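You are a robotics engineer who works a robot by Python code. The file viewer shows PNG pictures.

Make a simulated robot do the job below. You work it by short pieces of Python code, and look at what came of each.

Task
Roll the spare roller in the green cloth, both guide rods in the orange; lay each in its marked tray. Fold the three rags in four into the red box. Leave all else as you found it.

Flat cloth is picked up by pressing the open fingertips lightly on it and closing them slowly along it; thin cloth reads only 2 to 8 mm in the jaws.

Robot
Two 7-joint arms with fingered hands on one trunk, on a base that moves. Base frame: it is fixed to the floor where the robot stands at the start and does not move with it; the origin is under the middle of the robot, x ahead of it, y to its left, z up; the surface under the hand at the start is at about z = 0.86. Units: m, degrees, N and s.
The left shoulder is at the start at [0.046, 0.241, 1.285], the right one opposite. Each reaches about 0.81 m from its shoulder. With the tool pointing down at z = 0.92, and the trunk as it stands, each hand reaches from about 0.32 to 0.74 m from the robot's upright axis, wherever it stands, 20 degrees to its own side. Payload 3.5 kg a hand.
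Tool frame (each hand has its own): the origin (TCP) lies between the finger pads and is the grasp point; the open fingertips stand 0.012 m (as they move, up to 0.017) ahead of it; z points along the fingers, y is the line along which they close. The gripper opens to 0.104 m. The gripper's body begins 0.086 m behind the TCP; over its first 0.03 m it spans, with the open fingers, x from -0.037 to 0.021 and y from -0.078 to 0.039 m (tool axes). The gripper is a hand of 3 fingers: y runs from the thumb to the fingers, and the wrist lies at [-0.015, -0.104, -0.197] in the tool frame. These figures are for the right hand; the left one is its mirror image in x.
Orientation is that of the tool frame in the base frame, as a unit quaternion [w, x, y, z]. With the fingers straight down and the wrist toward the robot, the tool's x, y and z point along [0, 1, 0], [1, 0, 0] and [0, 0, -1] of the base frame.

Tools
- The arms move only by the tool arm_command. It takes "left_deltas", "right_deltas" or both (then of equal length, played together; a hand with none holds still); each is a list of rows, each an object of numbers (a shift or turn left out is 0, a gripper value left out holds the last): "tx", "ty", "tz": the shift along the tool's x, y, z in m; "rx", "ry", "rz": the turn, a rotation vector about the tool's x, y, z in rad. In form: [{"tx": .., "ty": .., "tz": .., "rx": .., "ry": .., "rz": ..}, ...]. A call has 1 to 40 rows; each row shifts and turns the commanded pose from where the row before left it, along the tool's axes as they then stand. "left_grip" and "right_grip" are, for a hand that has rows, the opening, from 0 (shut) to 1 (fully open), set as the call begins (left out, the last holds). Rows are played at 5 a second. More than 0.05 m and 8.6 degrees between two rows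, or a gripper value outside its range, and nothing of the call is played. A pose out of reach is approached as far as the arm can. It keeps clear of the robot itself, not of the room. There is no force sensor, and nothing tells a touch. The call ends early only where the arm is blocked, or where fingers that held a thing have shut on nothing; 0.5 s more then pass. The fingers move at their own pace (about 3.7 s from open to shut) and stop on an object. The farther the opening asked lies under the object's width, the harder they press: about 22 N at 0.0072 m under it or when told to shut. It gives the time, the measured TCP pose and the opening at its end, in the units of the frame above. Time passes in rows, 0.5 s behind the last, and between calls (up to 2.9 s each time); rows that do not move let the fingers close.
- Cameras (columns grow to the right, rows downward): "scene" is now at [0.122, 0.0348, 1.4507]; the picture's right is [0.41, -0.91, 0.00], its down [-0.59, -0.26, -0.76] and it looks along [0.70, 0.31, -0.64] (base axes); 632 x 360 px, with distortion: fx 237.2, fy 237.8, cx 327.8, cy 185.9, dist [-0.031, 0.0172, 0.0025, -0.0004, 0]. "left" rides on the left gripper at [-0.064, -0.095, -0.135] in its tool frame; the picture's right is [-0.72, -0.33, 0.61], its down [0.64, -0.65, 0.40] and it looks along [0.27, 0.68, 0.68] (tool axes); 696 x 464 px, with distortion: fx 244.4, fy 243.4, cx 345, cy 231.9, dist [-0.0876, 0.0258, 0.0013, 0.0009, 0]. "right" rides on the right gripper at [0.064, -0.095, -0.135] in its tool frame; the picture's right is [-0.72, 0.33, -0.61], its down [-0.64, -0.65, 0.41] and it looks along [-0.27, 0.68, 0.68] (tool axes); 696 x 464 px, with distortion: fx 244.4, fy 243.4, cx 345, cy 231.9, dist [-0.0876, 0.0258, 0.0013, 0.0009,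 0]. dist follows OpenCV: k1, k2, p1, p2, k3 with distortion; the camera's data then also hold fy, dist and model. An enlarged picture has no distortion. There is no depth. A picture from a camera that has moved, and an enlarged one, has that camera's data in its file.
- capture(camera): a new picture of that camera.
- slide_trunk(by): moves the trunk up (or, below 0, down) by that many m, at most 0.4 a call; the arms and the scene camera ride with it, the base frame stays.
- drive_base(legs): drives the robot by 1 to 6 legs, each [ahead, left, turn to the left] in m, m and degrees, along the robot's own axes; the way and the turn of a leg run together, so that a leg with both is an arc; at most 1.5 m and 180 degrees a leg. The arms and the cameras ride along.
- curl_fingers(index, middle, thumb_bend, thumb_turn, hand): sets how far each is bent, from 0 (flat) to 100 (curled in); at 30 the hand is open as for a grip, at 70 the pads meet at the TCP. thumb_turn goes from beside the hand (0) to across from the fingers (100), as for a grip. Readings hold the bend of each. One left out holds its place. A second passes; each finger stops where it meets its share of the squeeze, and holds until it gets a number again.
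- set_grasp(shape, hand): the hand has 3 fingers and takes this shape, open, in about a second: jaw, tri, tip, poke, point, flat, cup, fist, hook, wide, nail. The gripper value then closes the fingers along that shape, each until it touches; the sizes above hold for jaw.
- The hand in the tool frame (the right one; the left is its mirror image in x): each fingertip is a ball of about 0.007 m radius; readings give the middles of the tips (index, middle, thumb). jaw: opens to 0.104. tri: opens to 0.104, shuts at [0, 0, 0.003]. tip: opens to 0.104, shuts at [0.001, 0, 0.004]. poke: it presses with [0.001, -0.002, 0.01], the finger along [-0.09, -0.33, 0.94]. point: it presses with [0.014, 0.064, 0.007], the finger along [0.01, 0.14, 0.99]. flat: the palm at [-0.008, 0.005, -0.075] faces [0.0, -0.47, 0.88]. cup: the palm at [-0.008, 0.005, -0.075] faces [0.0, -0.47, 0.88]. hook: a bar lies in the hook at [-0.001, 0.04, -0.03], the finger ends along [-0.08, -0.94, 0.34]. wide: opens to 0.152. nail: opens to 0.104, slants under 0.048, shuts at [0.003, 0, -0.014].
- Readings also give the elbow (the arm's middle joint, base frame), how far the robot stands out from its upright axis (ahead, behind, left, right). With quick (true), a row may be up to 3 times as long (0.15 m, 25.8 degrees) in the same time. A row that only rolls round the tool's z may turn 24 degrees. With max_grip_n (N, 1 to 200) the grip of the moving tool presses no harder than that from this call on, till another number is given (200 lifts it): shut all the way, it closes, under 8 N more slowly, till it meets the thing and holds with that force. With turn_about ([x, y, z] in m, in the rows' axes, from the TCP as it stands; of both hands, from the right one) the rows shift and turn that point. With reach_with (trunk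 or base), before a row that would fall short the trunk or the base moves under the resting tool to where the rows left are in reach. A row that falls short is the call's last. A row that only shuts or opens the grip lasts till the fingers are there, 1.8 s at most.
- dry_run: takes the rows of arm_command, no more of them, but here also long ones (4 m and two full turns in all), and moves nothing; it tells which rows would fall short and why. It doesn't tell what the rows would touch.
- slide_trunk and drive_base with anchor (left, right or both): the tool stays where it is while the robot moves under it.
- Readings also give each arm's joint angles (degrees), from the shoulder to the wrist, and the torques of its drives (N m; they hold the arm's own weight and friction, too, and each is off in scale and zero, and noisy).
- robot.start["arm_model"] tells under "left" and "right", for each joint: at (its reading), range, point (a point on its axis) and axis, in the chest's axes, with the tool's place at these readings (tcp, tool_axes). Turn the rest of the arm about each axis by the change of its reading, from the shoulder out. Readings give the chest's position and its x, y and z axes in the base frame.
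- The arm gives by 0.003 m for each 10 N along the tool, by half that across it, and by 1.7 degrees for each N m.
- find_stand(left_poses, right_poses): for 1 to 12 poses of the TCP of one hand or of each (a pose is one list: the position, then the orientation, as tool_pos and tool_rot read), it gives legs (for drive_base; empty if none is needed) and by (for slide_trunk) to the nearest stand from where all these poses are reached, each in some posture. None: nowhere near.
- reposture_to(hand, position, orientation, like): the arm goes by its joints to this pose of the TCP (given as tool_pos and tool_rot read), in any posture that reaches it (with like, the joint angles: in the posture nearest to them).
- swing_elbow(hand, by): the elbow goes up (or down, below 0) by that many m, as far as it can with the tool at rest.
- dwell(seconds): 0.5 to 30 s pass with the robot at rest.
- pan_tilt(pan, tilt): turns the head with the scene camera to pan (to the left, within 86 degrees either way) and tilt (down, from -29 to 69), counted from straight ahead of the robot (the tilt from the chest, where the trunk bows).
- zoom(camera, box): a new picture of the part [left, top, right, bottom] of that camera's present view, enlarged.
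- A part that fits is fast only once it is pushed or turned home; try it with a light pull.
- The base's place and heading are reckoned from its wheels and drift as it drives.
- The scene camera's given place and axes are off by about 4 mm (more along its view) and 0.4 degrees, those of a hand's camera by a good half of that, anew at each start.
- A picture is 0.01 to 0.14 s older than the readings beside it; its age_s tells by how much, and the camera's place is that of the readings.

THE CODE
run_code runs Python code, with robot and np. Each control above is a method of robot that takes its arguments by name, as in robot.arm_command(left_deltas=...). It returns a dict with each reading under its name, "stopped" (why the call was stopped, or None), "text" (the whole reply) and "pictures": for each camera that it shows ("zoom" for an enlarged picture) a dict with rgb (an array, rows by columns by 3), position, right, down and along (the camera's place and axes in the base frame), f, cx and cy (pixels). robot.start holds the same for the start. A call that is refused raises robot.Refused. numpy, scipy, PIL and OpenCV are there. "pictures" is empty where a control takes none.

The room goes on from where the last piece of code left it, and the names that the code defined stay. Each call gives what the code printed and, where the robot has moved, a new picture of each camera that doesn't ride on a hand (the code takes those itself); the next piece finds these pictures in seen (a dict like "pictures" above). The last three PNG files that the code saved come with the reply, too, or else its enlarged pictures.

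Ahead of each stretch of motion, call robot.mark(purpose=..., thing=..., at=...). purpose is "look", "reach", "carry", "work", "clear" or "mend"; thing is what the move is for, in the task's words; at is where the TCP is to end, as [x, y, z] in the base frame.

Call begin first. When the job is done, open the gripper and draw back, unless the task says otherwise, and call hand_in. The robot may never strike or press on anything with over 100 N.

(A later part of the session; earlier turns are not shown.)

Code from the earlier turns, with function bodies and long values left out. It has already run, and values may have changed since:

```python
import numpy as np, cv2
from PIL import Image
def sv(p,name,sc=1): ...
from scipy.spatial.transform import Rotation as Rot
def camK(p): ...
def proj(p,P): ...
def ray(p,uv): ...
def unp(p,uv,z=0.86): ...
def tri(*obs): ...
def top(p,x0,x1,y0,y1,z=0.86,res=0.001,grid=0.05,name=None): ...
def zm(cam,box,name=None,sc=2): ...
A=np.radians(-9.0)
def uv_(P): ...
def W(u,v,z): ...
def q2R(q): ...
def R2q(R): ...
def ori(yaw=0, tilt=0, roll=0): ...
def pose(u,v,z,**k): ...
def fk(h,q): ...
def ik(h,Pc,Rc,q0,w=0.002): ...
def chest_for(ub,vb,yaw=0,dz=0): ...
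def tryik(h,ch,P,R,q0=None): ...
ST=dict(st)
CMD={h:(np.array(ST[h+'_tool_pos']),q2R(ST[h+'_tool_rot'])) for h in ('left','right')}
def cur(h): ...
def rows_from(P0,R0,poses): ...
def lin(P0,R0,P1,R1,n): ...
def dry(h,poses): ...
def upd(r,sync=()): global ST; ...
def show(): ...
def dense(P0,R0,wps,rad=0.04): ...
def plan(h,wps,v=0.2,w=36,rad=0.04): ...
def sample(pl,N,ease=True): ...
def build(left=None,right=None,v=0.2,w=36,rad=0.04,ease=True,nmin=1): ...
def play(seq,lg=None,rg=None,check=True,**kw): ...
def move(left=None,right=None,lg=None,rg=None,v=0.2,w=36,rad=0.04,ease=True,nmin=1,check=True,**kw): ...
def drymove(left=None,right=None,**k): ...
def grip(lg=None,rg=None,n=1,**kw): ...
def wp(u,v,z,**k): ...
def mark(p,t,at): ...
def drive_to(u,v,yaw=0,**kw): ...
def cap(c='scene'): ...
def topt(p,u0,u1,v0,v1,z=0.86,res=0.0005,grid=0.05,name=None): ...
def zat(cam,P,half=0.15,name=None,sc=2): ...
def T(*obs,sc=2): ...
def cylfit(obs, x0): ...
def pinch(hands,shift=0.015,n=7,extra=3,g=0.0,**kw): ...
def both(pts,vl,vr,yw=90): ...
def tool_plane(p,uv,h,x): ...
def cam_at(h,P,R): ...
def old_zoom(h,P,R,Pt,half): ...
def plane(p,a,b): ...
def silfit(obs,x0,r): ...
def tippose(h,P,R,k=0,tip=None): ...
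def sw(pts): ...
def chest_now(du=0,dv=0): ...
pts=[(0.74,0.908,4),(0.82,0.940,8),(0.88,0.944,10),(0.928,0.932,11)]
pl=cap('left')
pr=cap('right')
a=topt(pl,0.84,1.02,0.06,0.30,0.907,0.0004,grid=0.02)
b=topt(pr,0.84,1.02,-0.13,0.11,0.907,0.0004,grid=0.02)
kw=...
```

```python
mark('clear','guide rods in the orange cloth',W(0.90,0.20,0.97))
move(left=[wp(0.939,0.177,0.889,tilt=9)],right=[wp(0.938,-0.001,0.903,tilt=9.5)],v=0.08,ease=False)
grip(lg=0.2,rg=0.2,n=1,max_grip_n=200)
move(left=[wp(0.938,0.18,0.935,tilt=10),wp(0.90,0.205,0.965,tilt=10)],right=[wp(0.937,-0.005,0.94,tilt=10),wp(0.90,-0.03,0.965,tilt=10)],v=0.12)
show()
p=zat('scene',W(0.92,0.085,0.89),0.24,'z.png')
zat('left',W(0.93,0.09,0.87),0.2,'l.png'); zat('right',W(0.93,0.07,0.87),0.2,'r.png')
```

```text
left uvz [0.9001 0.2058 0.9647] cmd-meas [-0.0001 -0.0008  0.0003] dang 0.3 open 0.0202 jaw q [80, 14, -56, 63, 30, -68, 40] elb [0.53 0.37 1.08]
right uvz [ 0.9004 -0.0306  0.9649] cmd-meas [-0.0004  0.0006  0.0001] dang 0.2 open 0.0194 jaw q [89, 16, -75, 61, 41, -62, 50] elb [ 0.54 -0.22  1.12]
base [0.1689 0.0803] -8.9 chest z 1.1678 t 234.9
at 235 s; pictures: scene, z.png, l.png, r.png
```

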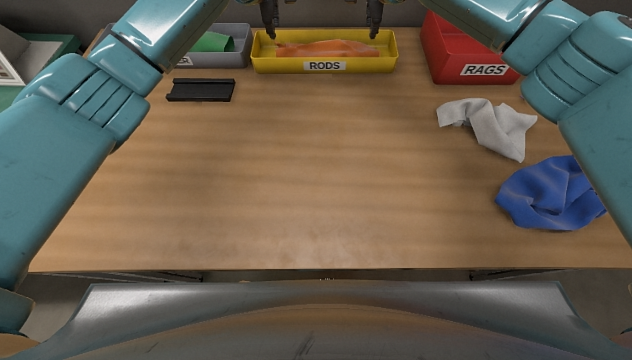

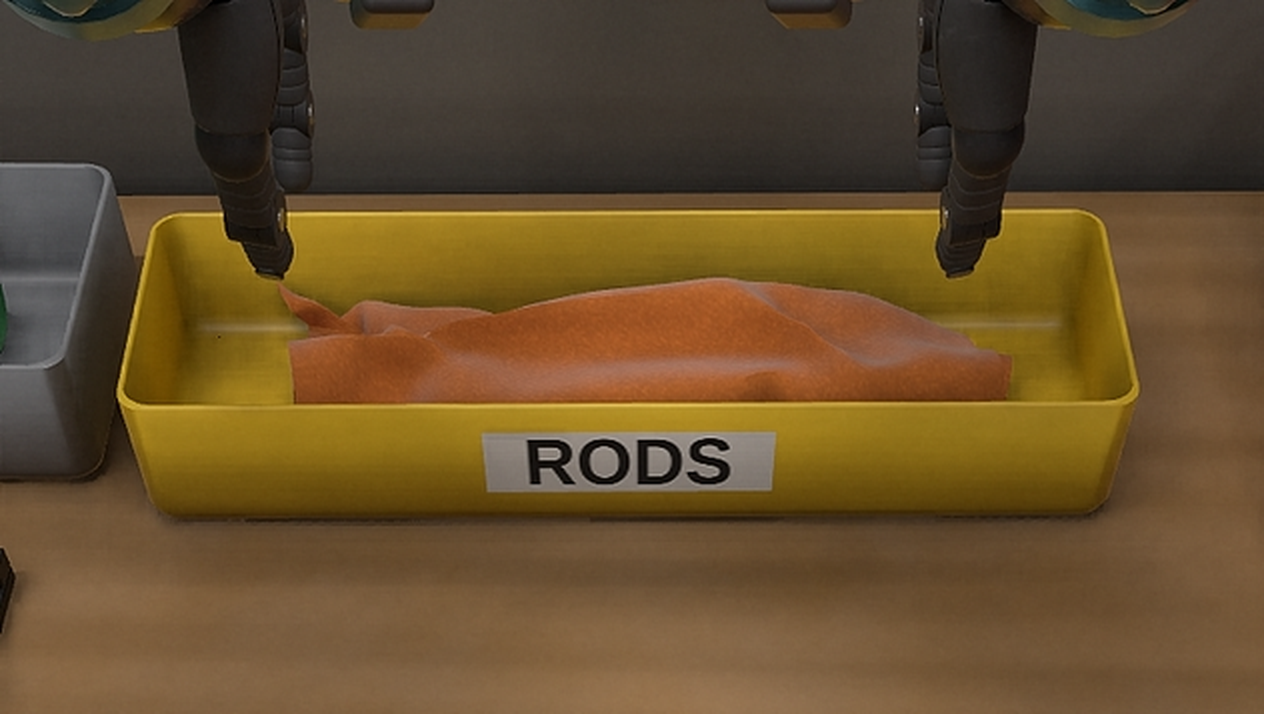

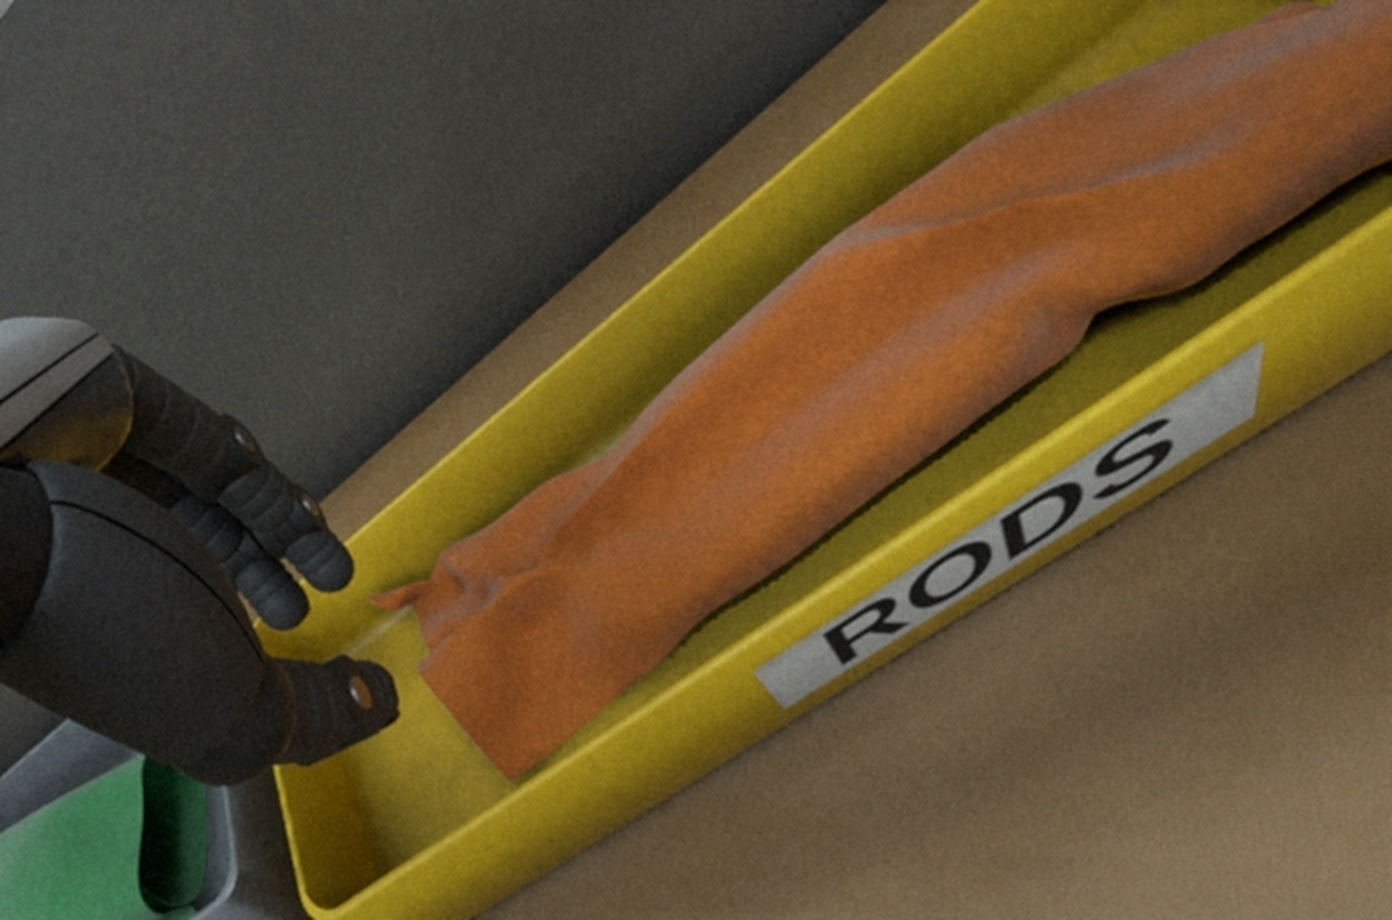

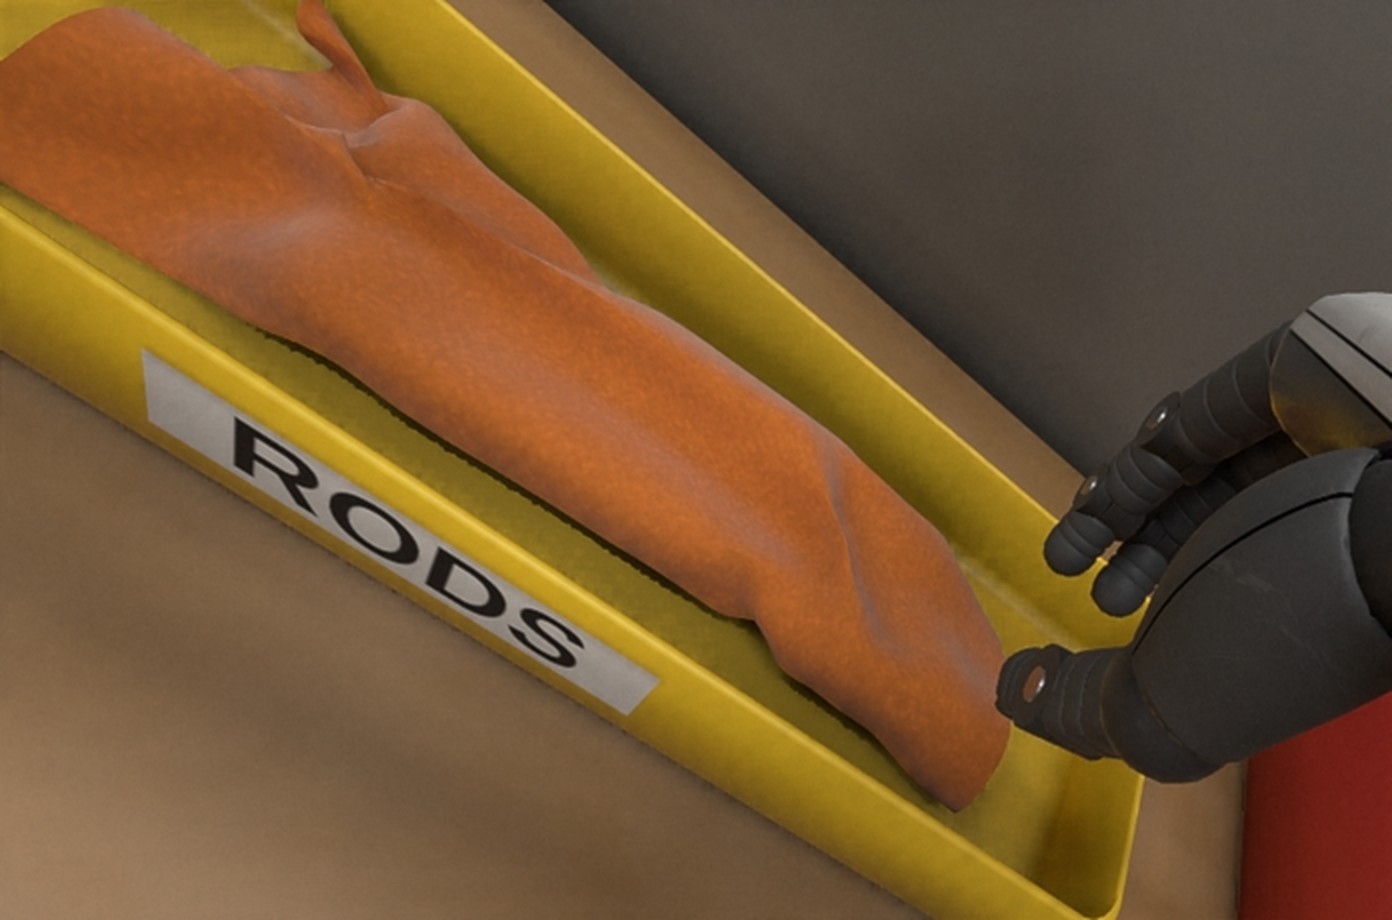

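```python
a=zat('left',W(0.935,0.20,0.87),0.06); b=zat('right',W(0.935,-0.05,0.87),0.06)
c=zat('scene',W(0.935,0.19,0.87),0.07); d=zat('scene',W(0.935,-0.04,0.87),0.07)
Image.fromarray(np.vstack([np.hstack([a['rgb'],b['rgb']]),np.hstack([cv2.resize(c['rgb'],(696,396)),cv2.resize(d['rgb'],(696,396))])]).astype(np.uint8)).save('ends.png')
pl=cap('left'); pr=cap('right')
a=topt(pl,0.86,1.0,0.06,0.28,0.875,0.0004,grid=0.02); b=topt(pr,0.86,1.0,-0.12,0.10,0.875,0.0004,grid=0.02)
Image.fromarray(np.hstack([a,b])).save('lr.png')
```

```text
at 235 s; pictures: ends.png, lr.png
```

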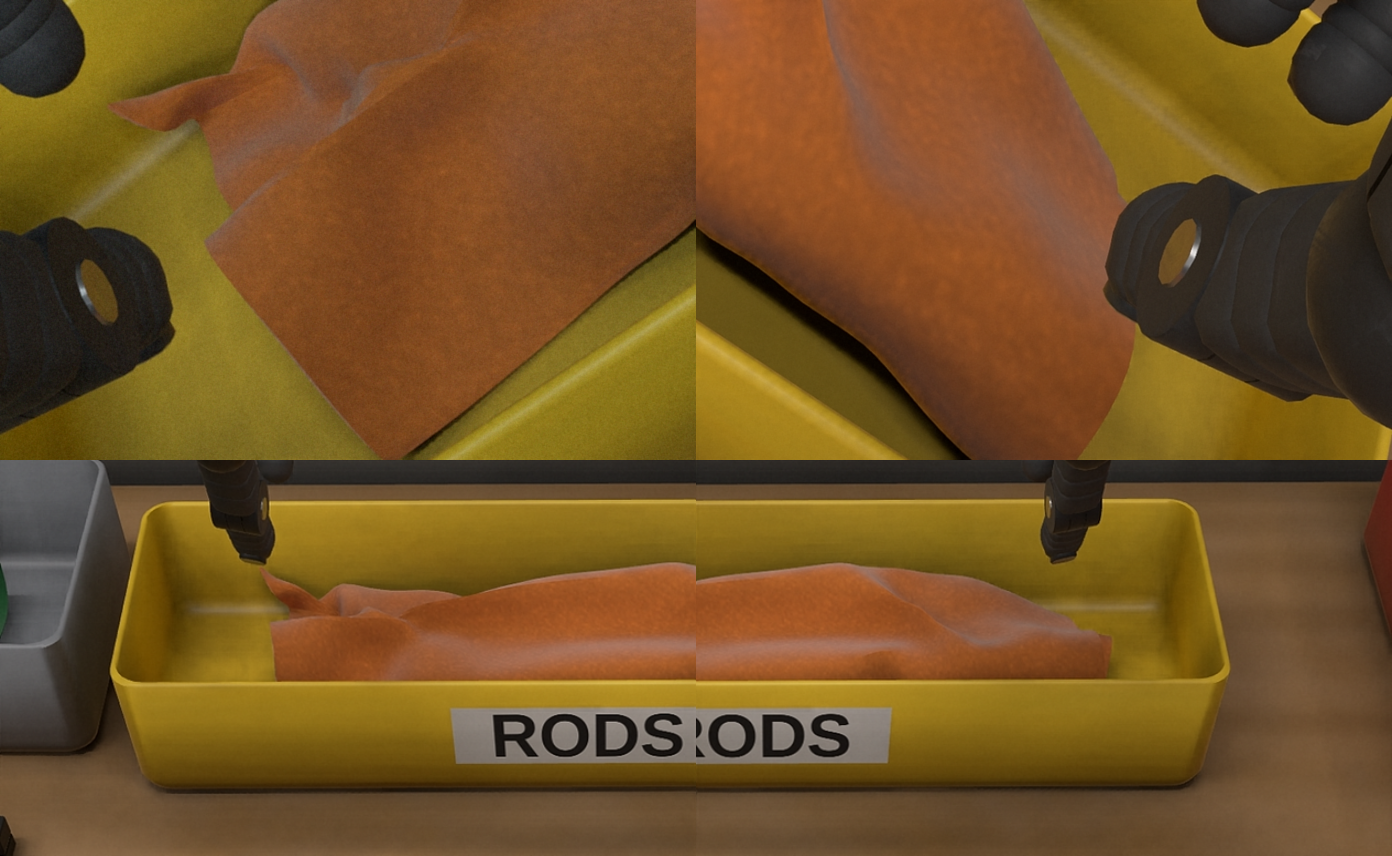

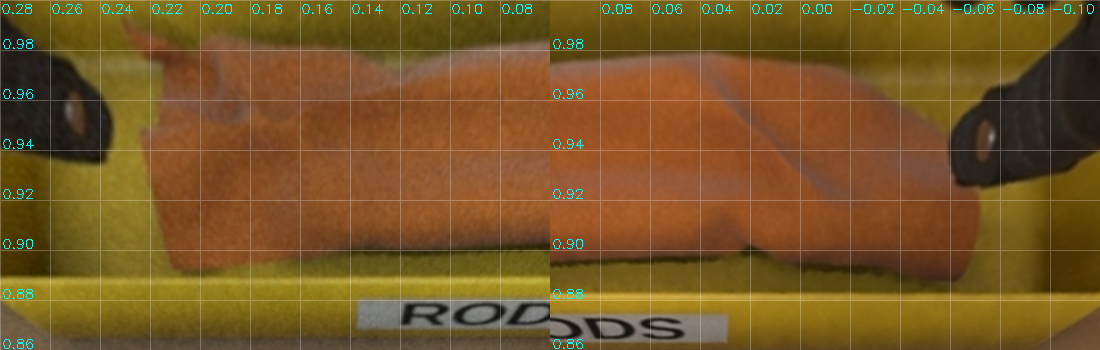

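```python
pb=zat('scene',W(0.52,-0.37,0.87),0.16,'blue.png')
pw=zat('scene',W(0.68,-0.32,0.87),0.16,'white.png')
pr=cap('right'); sv(pr,'right.png',2)
```

```text
at 235 s; pictures: blue.png, white.png, right.png
```

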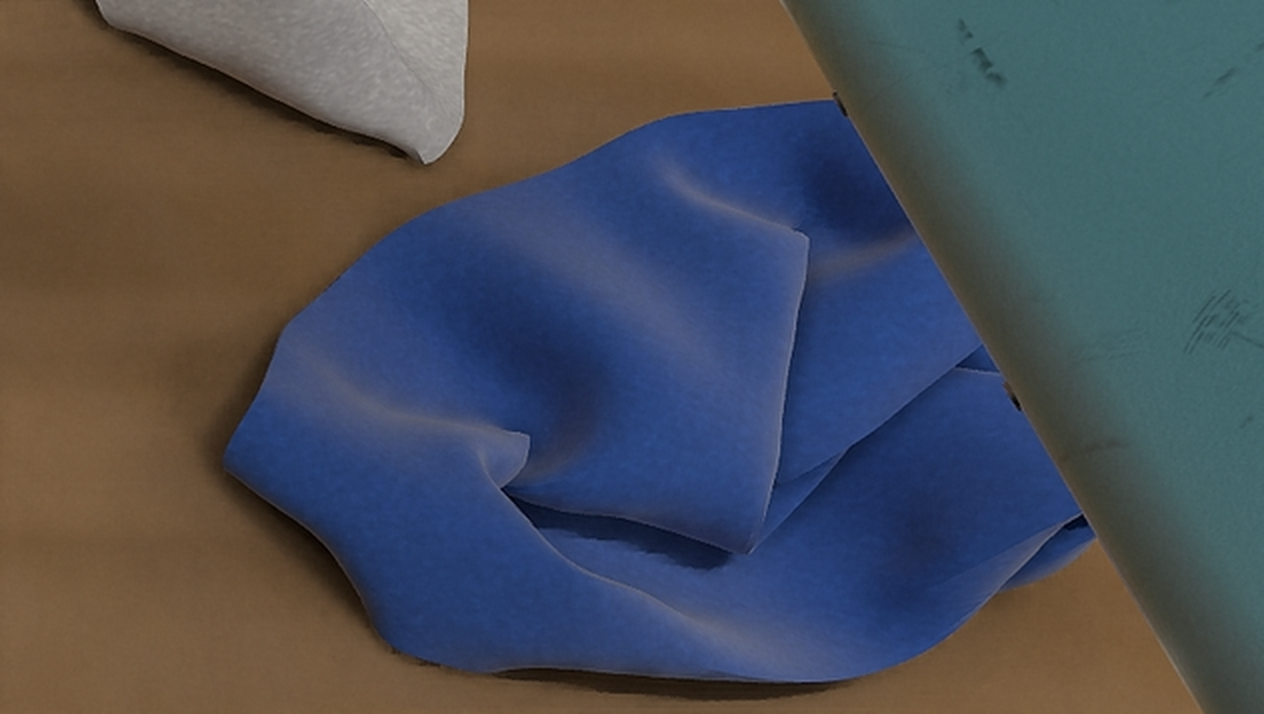

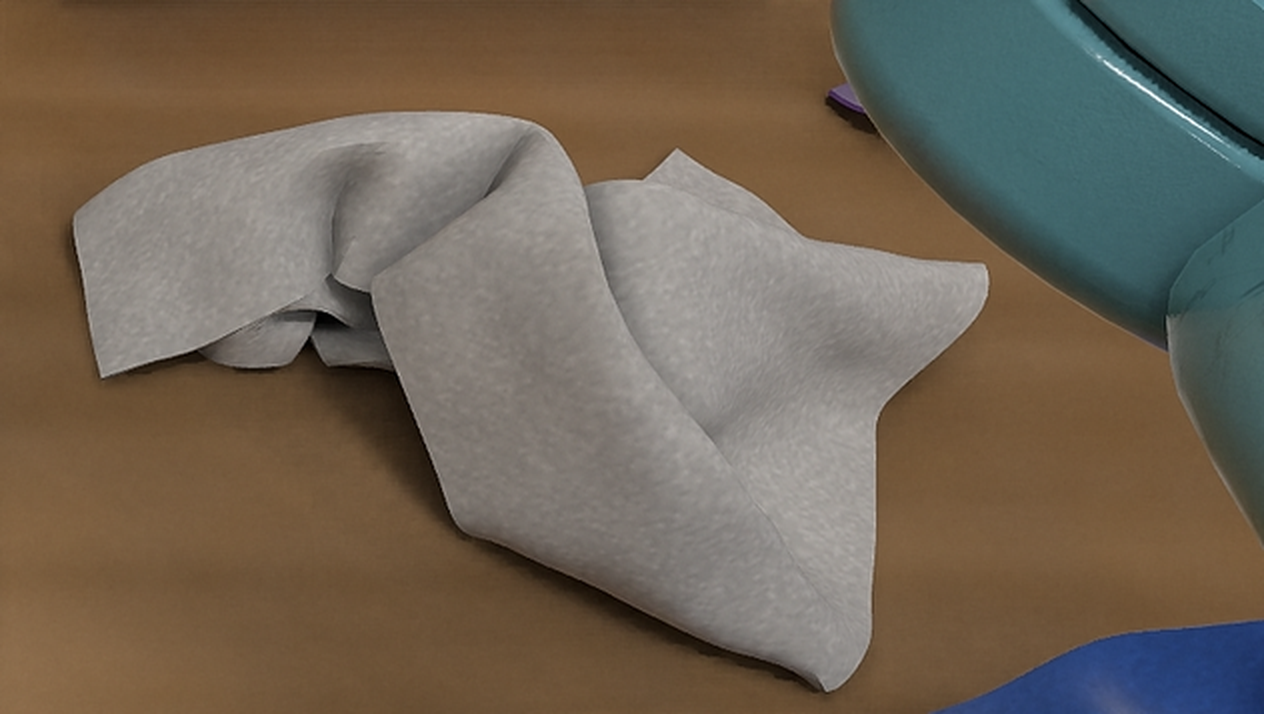

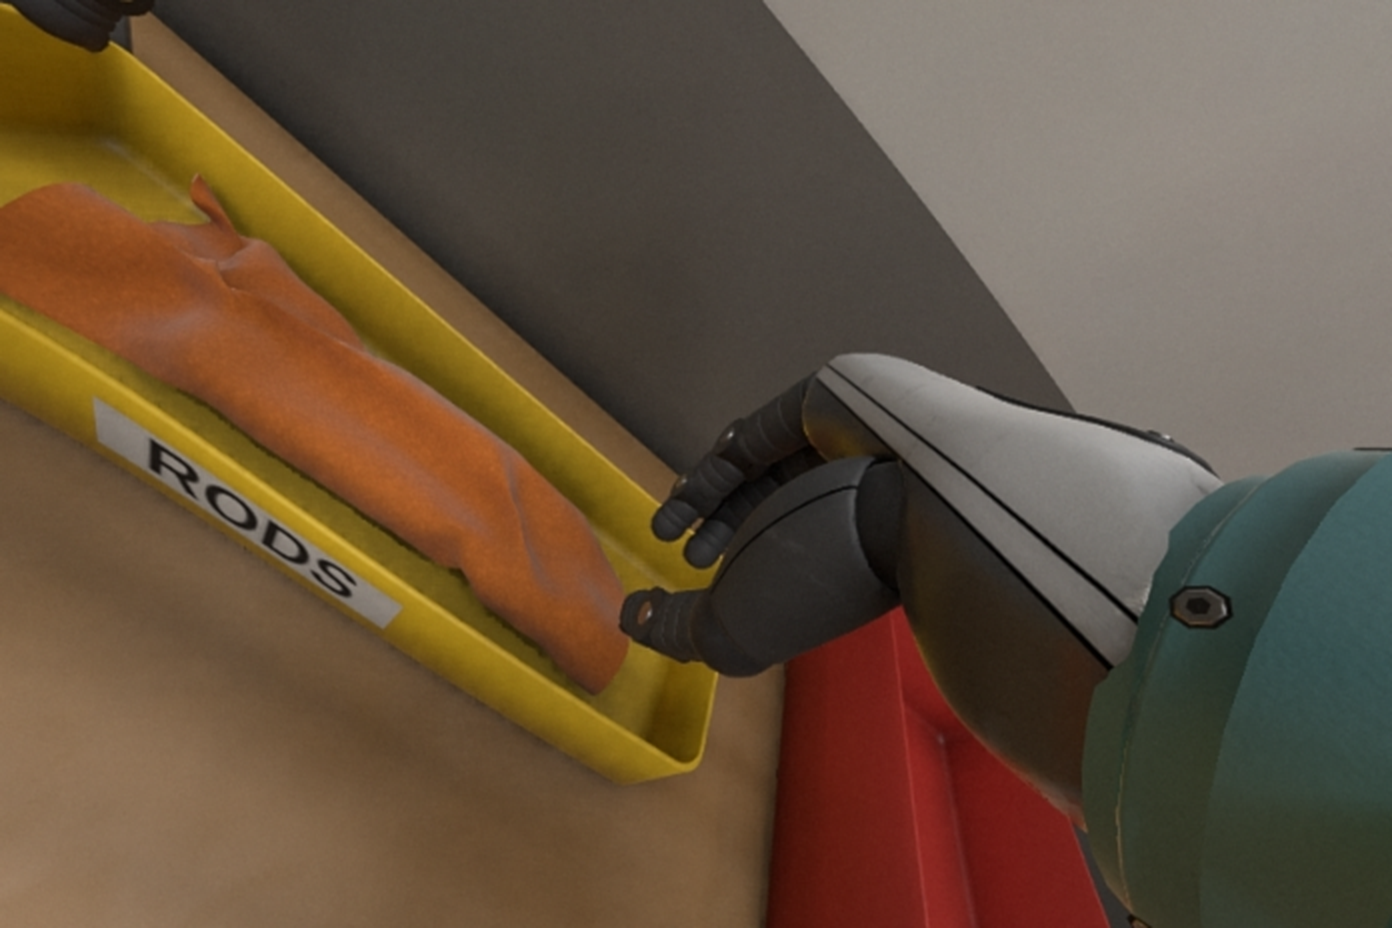

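```python
def px(p,x,y,z=0.862): return uv_(unp(p,[[x/2-.25,y/2-.25]],z)[0]).round(4)
for q in [(102,377),(75,220),(200,352),(678,150),(985,270),(828,690)]: print(q,px(pw,*q))
def chest_for(ub,vb,yaw=0,dz=0):
    k=-dz/0.119
    Rb=Rot.from_euler('z',np.degrees(A)+yaw,degrees=True).as_matrix()
    return W(ub,vb,0)+Rb@np.array([0.026+0.031*k,0,1.2864+dz]), Rb@Rot.from_euler('y',4.13+5.1*k,degrees=True).as_matrix()
Q0=[[40,30,-50,110,50,-60,0],[60,50,-60,110,90,-60,-40],[80,80,-90,110,60,-60,0],[50,15,-30,60,30,-50,20]]
def best(h,ch,P,R):
    out=[tryik(h,ch,P,R,q0=q) for q in Q0]
    return min(out,key=lambda a:a[1])
for ub,dz in ((0.136,0),(0.17,0),(0.15,-0.06),(0.169,-0.12)):
    ch=chest_for(ub,0,0,dz); print('stand',ub,dz)
    for yaw,tilt,z in ((-90,0,0.872),(-45,0,0.872),(0,0,0.872),(-90,0,1.02),(-90,30,1.02),(-45,30,1.02),(-90,0,1.17),(-90,45,1.17),(-45,45,1.17),(0,60,1.17)):
        ok=[u for u in np.arange(0.40,0.92,0.04) if best('left',ch,*wp(u,0.13,z,yaw=yaw,tilt=tilt))[1]<0.002]
        print('  ',yaw,tilt,z,np.round(ok,2))
```

```text
(102, 377) [ 0.6827 -0.1847  0.862 ]
(75, 220) [ 0.7373 -0.1888  0.862 ]
(200, 352) [ 0.6911 -0.2125  0.862 ]
(678, 150) [ 0.7629 -0.363   0.862 ]
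(985, 270) [ 0.719  -0.4317  0.862 ]
(828, 690) [ 0.5861 -0.3411  0.862 ]
stand 0.136 0
   -90 0 0.872 [0.4  0.44 0.48 0.52 0.56 0.6  0.64 0.68]
   -45 0 0.872 [0.4  0.44 0.48 0.52 0.56 0.6  0.64 0.68 0.72 0.76]
   0 0 0.872 [0.4  0.44 0.48 0.52 0.56 0.6  0.64 0.68 0.72 0.76 0.8 ]
   -90 0 1.02 [0.4  0.44 0.48 0.52 0.56 0.6  0.64 0.68 0.72]
   -90 30 1.02 [0.4  0.44 0.48 0.52 0.56 0.6  0.64 0.68 0.72]
   -45 30 1.02 [0.52 0.56 0.6  0.64 0.68 0.72 0.76 0.8  0.84]
   -90 0 1.17 [0.4  0.44 0.48 0.52 0.56 0.6  0.64 0.68 0.72]
   -90 45 1.17 [0.4  0.44 0.48 0.52 0.56 0.6  0.64 0.68 0.72]
   -45 45 1.17 [0.56 0.6  0.64 0.68 0.72 0.76 0.8  0.84 0.88]
   0 60 1.17 [0.6  0.64 0.68 0.72 0.76 0.8  0.84 0.88]
stand 0.17 0
   -90 0 0.872 [0.4  0.44 0.48 0.52 0.56 0.6  0.64 0.68 0.72]
   -45 0 0.872 [0.4  0.44 0.48 0.52 0.56 0.6  0.64 0.68 0.72 0.76 0.8 ]
   0 0 0.872 [0.4  0.44 0.48 0.52 0.56 0.6  0.64 0.68 0.72 0.76 0.8  0.84]
   -90 0 1.02 [0.44 0.48 0.52 0.56 0.6  0.64 0.68 0.72 0.76]
   -90 30 1.02 [0.4  0.44 0.48 0.52 0.56 0.6  0.64 0.68 0.72 0.76]
   -45 30 1.02 [0.56 0.6  0.64 0.68 0.72 0.76 0.8  0.84 0.88]
   -90 0 1.17 [0.44 0.48 0.52 0.56 0.6  0.64 0.68 0.72 0.76]
   -90 45 1.17 [0.44 0.48 0.52 0.56 0.6  0.64 0.68 0.72 0.76]
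   -45 45 1.17 [0.6  0.64 0.68 0.72 0.76 0.8  0.84 0.88]
   0 60 1.17 [0.64 0.68 0.72 0.76 0.8  0.84 0.88]
stand 0.15 -0.06
   -90 0 0.872 [0.4  0.44 0.48 0.52 0.56 0.6  0.64 0.68 0.72 0.76]
   -45 0 0.872 [0.48 0.52 0.56 0.6  0.64 0.68 0.72 0.76 0.8 ]
   0 0 0.872 [0.48 0.52 0.56 0.6  0.64 0.68 0.72 0.76 0.8  0.84]
   -90 0 1.02 [0.44 0.48 0.52 0.56 0.6  0.64 0.68 0.72 0.76]
   -90 30 1.02 [0.44 0.48 0.52 0.56 0.6  0.64 0.68 0.72 0.76]
   -45 30 1.02 [0.56 0.6  0.64 0.68 0.72 0.76 0.8  0.84 0.88]
   -90 0 1.17 [0.4  0.44 0.48 0.52 0.56 0.6  0.64 0.68 0.72 0.76]
   -90 45 1.17 [0.44 0.48 0.52 0.56 0.6  0.64 0.68 0.72 0.76]
   -45 45 1.17 [0.6  0.64 0.68 0.72 0.76 0.8  0.84 0.88]
   0 60 1.17 [0.68 0.72 0.76 0.8  0.84 0.88]
stand 0.169 -0.12
   -90 0 0.872 [0.48 0.52 0.56 0.6  0.64 0.68 0.72 0.76 0.8 ]
   -45 0 0.872 [0.56 0.6  0.64 0.68 0.72 0.76 0.8  0.84 0.88]
   0 0 0.872 [0.56 0.6  0.64 0.68 0.72 0.76 0.8  0.84 0.88]
   -90 0 1.02 [0.48 0.52 0.56 0.6  0.64 0.68 0.72 0.76 0.8 ]
   -90 30 1.02 [0.48 0.52 0.56 0.6  0.64 0.68 0.72 0.76 0.8 ]
   -45 30 1.02 [0.64 0.68 0.72 0.76 0.8  0.84 0.88]
   -90 0 1.17 [0.4  0.44 0.48 0.52 0.56 0.6  0.64 0.68 0.72 0.76]
   -90 45 1.17 [0.44 0.48 0.52 0.56 0.6  0.64 0.68 0.72 0.76 0.8 ]
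   -45 45 1.17 [0.64 0.68 0.72 0.76 0.8  0.84 0.88]
   0 60 1.17 [0.72 0.76 0.8  0.84 0.88]
at 235 s; pictures: none, as the robot has not moved
```

```python
mark('reach','white rag',W(0.693,-0.196,0.871))
kw=dict(left=[wp(0.80,0.12,0.97,yaw=-15,tilt=5),wp(0.685,-0.075,0.95,yaw=-45)],right=[wp(0.78,-0.14,1.0,yaw=20,tilt=8),wp(0.62,-0.30,1.01,yaw=60)])
print(drymove(**kw))
move(**kw,lg=0.028/0.104,rg=0.035/0.104,v=0.25,w=40)
drive_to(0.166,-0.03,0)
show()
pl=zat('left',W(0.70,-0.21,0.865),0.10,'l.png')
topt(pl,0.65,0.78,-0.28,-0.15,0.863,0.00015,grid=0.01,name='top.png')
ps=zat('scene',W(0.70,-0.22,0.865),0.12,'z.png')
```

```text
every row is in reach
left fingertips at the last pose, as now bent (base frame): [[0.671, -0.199, 0.946], [0.685, -0.189, 0.946], [0.654, -0.166, 0.947]]
right fingertips at the last pose, as now bent (base frame): [[0.572, -0.376, 1.006], [0.585, -0.387, 1.006], [0.554, -0.408, 1.007]]
left uvz [ 0.6813 -0.1869  0.9501] cmd-meas [0. 0. 0.] dang 0.0 open 0.0261 jaw q [84, -4, -74, 78, 51, -72, 34] elb [0.53 0.16 1.09]
right uvz [ 0.6158 -0.4121  1.0101] cmd-meas [0. 0. 0.] dang 0.0 open 0.0318 jaw q [83, 83, -64, 102, 115, -72, -43] elb [ 0.31 -0.57  1.16]
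base [ 0.1672 -0.0334] -9.1 chest z 1.1675 t 239.2
at 239 s; pictures: scene, l.png, top.png, z.png
```

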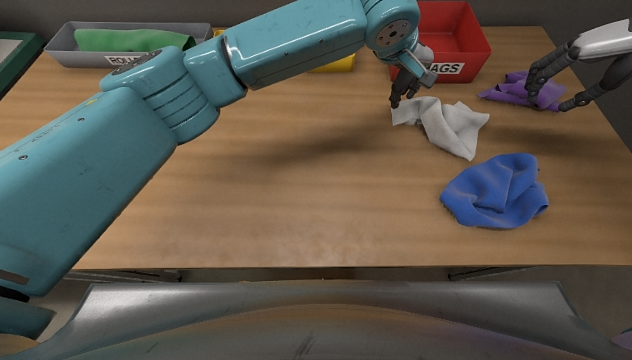

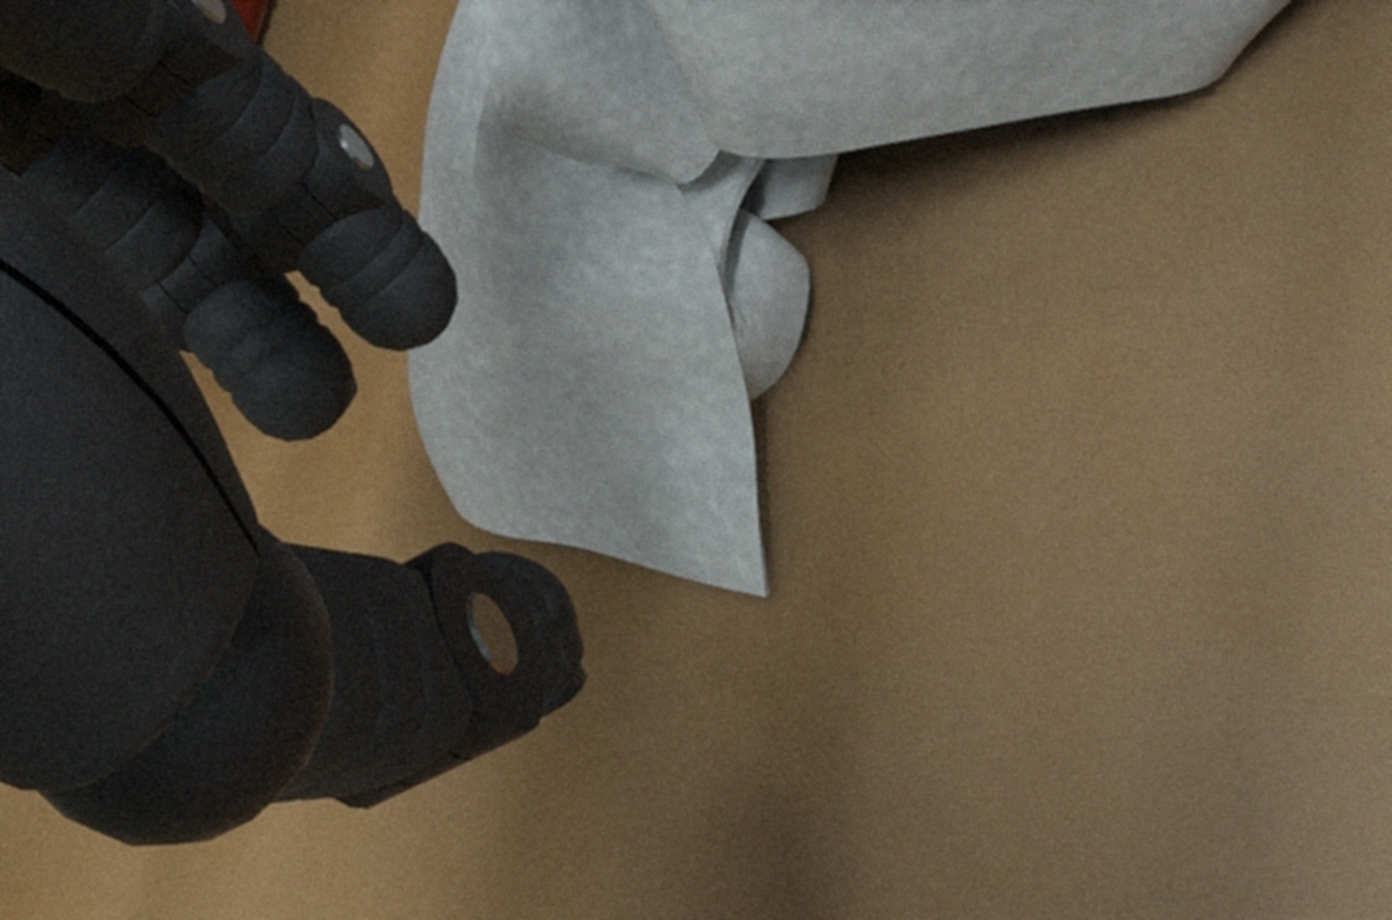

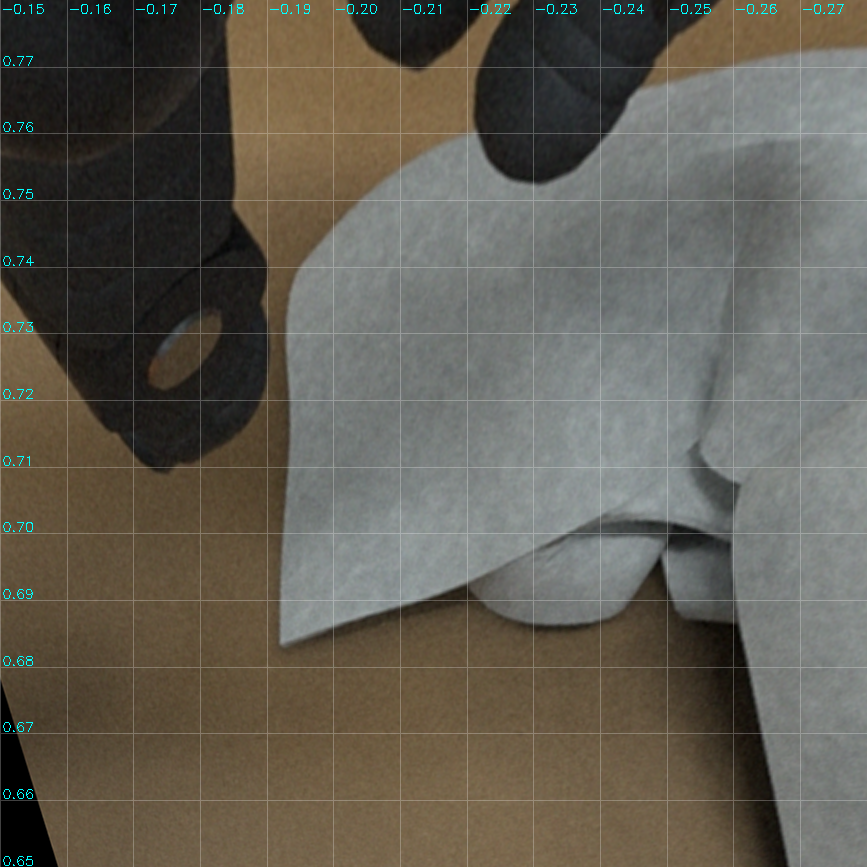

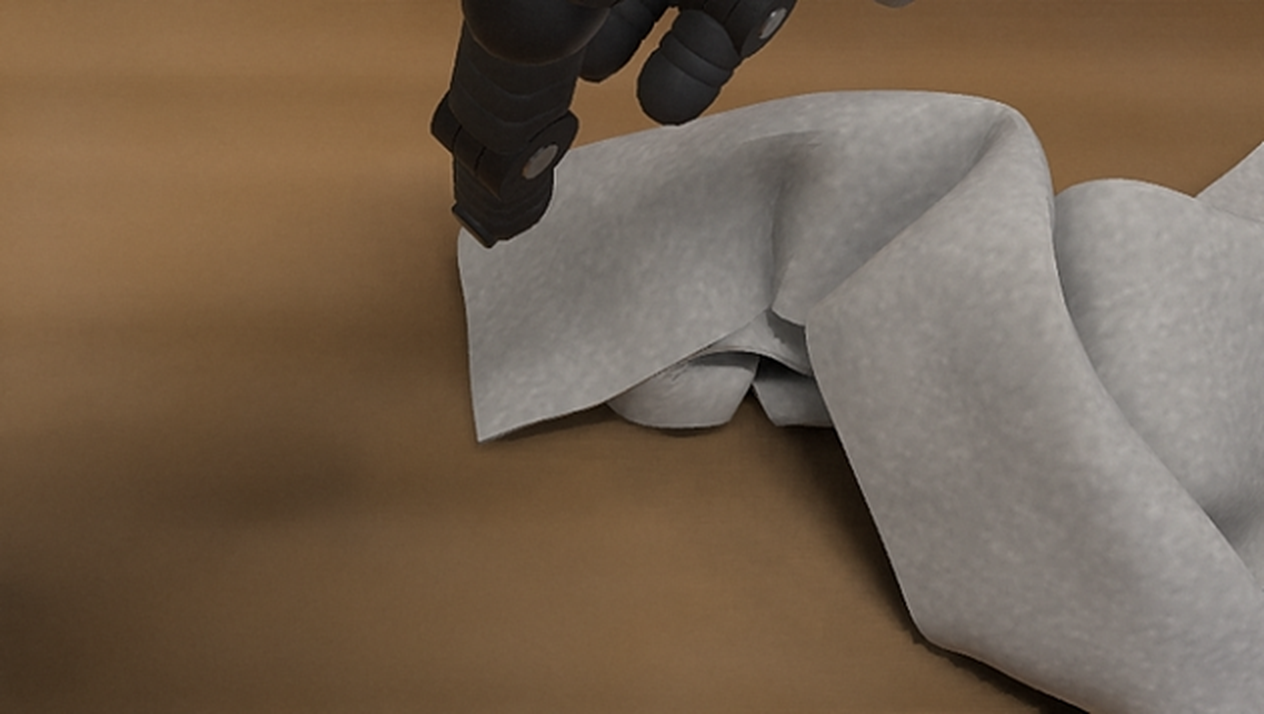

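```python
d=np.array([np.cos(np.radians(-36)),np.sin(np.radians(-36))])
c=np.array([0.683,-0.192])+0.023*d
move(left=[wp(c[0],c[1],0.895,yaw=-36),wp(c[0],c[1],0.870,yaw=-36)],v=0.1,rad=0.015)
show()
pinch(['left'],0.004,n=5,extra=2)
show(); print(ST['left_fingertips'])
mark('work','white rag',W(0.64,0.05,1.2))
P=uv_(CMD['left'][0])
move(left=[wp(P[0]-0.004,P[1]+0.012,0.92,yaw=-40)],v=0.1)
show(); print(ST['left_fingertips'])
zat('left',CMD['left'][0],0.10,'l.png'); zat('scene',CMD['left'][0],0.12,'z.png')
```

```text
left uvz [ 0.702  -0.2067  0.8734] cmd-meas [-0.0004  0.0012 -0.0034] dang 0.5 open 0.0267 jaw q [84, -10, -89, 66, 49, -60, 47] elb [0.53 0.13 1.09]
right uvz [ 0.6155 -0.4128  1.01  ] cmd-meas [0.0003 0.0007 0.0001] dang 0.0 open 0.0318 jaw q [83, 83, -64, 102, 115, -72, -43] elb [ 0.31 -0.57  1.16]
base [ 0.1671 -0.0338] -9.1 chest z 1.1668 t 241.0
left uvz [ 0.7043 -0.2089  0.8735] cmd-meas [ 0.0005  0.001  -0.0035] dang 0.1 open 0.0 jaw q [84, -10, -88, 64, 49, -59, 46] elb [0.53 0.12 1.09]
right uvz [ 0.6153 -0.4128  1.0102] cmd-meas [ 0.0005  0.0007 -0.0001] dang 0.0 open 0.0318 jaw q [83, 83, -64, 102, 115, -72, -43] elb [ 0.31 -0.57  1.16]
base [ 0.1671 -0.0338] -9.1 chest z 1.1668 t 244.2
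[[-0.0056, -0.001, 0.0033], [0.0107, 0.0026, 0.0041], [0.002, -0.0035, 0.0024]]
left uvz [ 0.7009 -0.1968  0.92  ] cmd-meas [-0.0001  0.0009  0.    ] dang 0.2 open 0.0 jaw q [89, -6, -85, 70, 55, -63, 42] elb [0.54 0.14 1.11]
right uvz [ 0.6158 -0.4131  1.0098] cmd-meas [0.     0.001  0.0003] dang 0.0 open 0.0318 jaw q [83, 83, -64, 102, 115, -72, -43] elb [ 0.31 -0.57  1.16]
base [ 0.1671 -0.0338] -9.1 chest z 1.1677 t 245.7
[[-0.0068, 0.002, 0.0044], [0.0111, 0.003, 0.0042], [0.0021, -0.0032, 0.0026]]
at 246 s; pictures: scene, l.png, z.png
```

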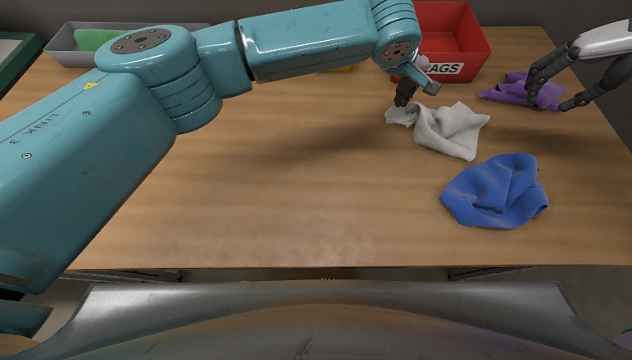

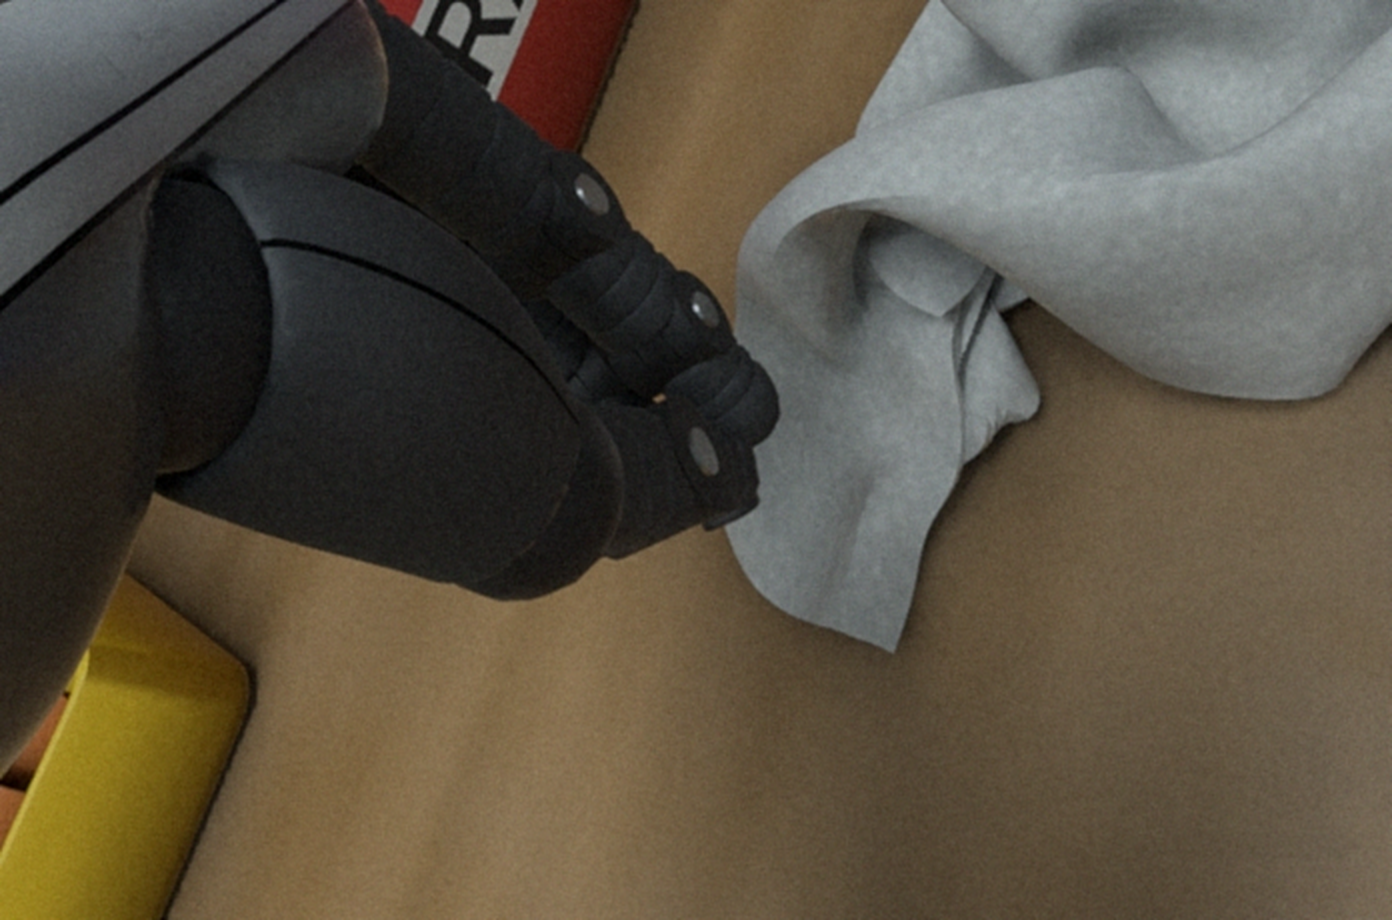

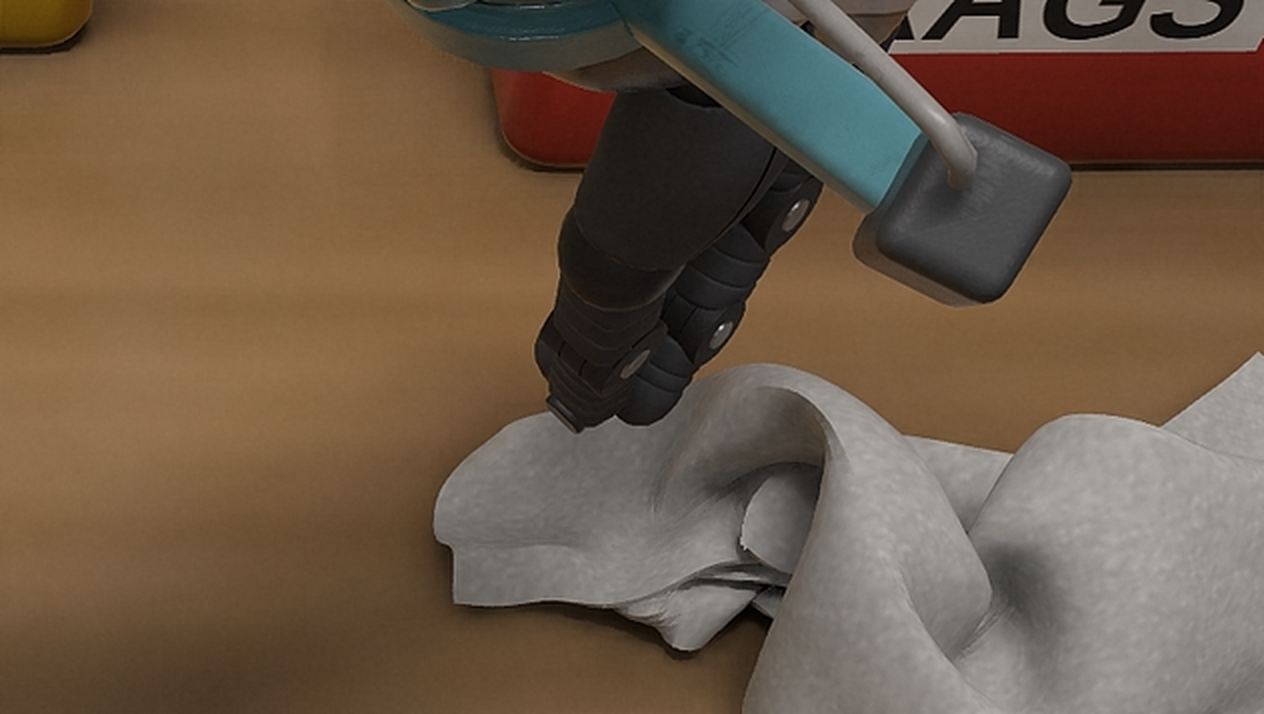

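```python
pl=zat('left',W(0.69,-0.20,0.865),0.08,'l.png')
topt(pl,0.65,0.76,-0.27,-0.15,0.863,0.00015,grid=0.01,name='top.png')
ps=zat('scene',W(0.69,-0.20,0.865),0.08,'z.png')
pr=zat('right',W(0.69,-0.25,0.865),0.15,'r.png')
```

```text
at 246 s; pictures: top.png, z.png, r.png
```

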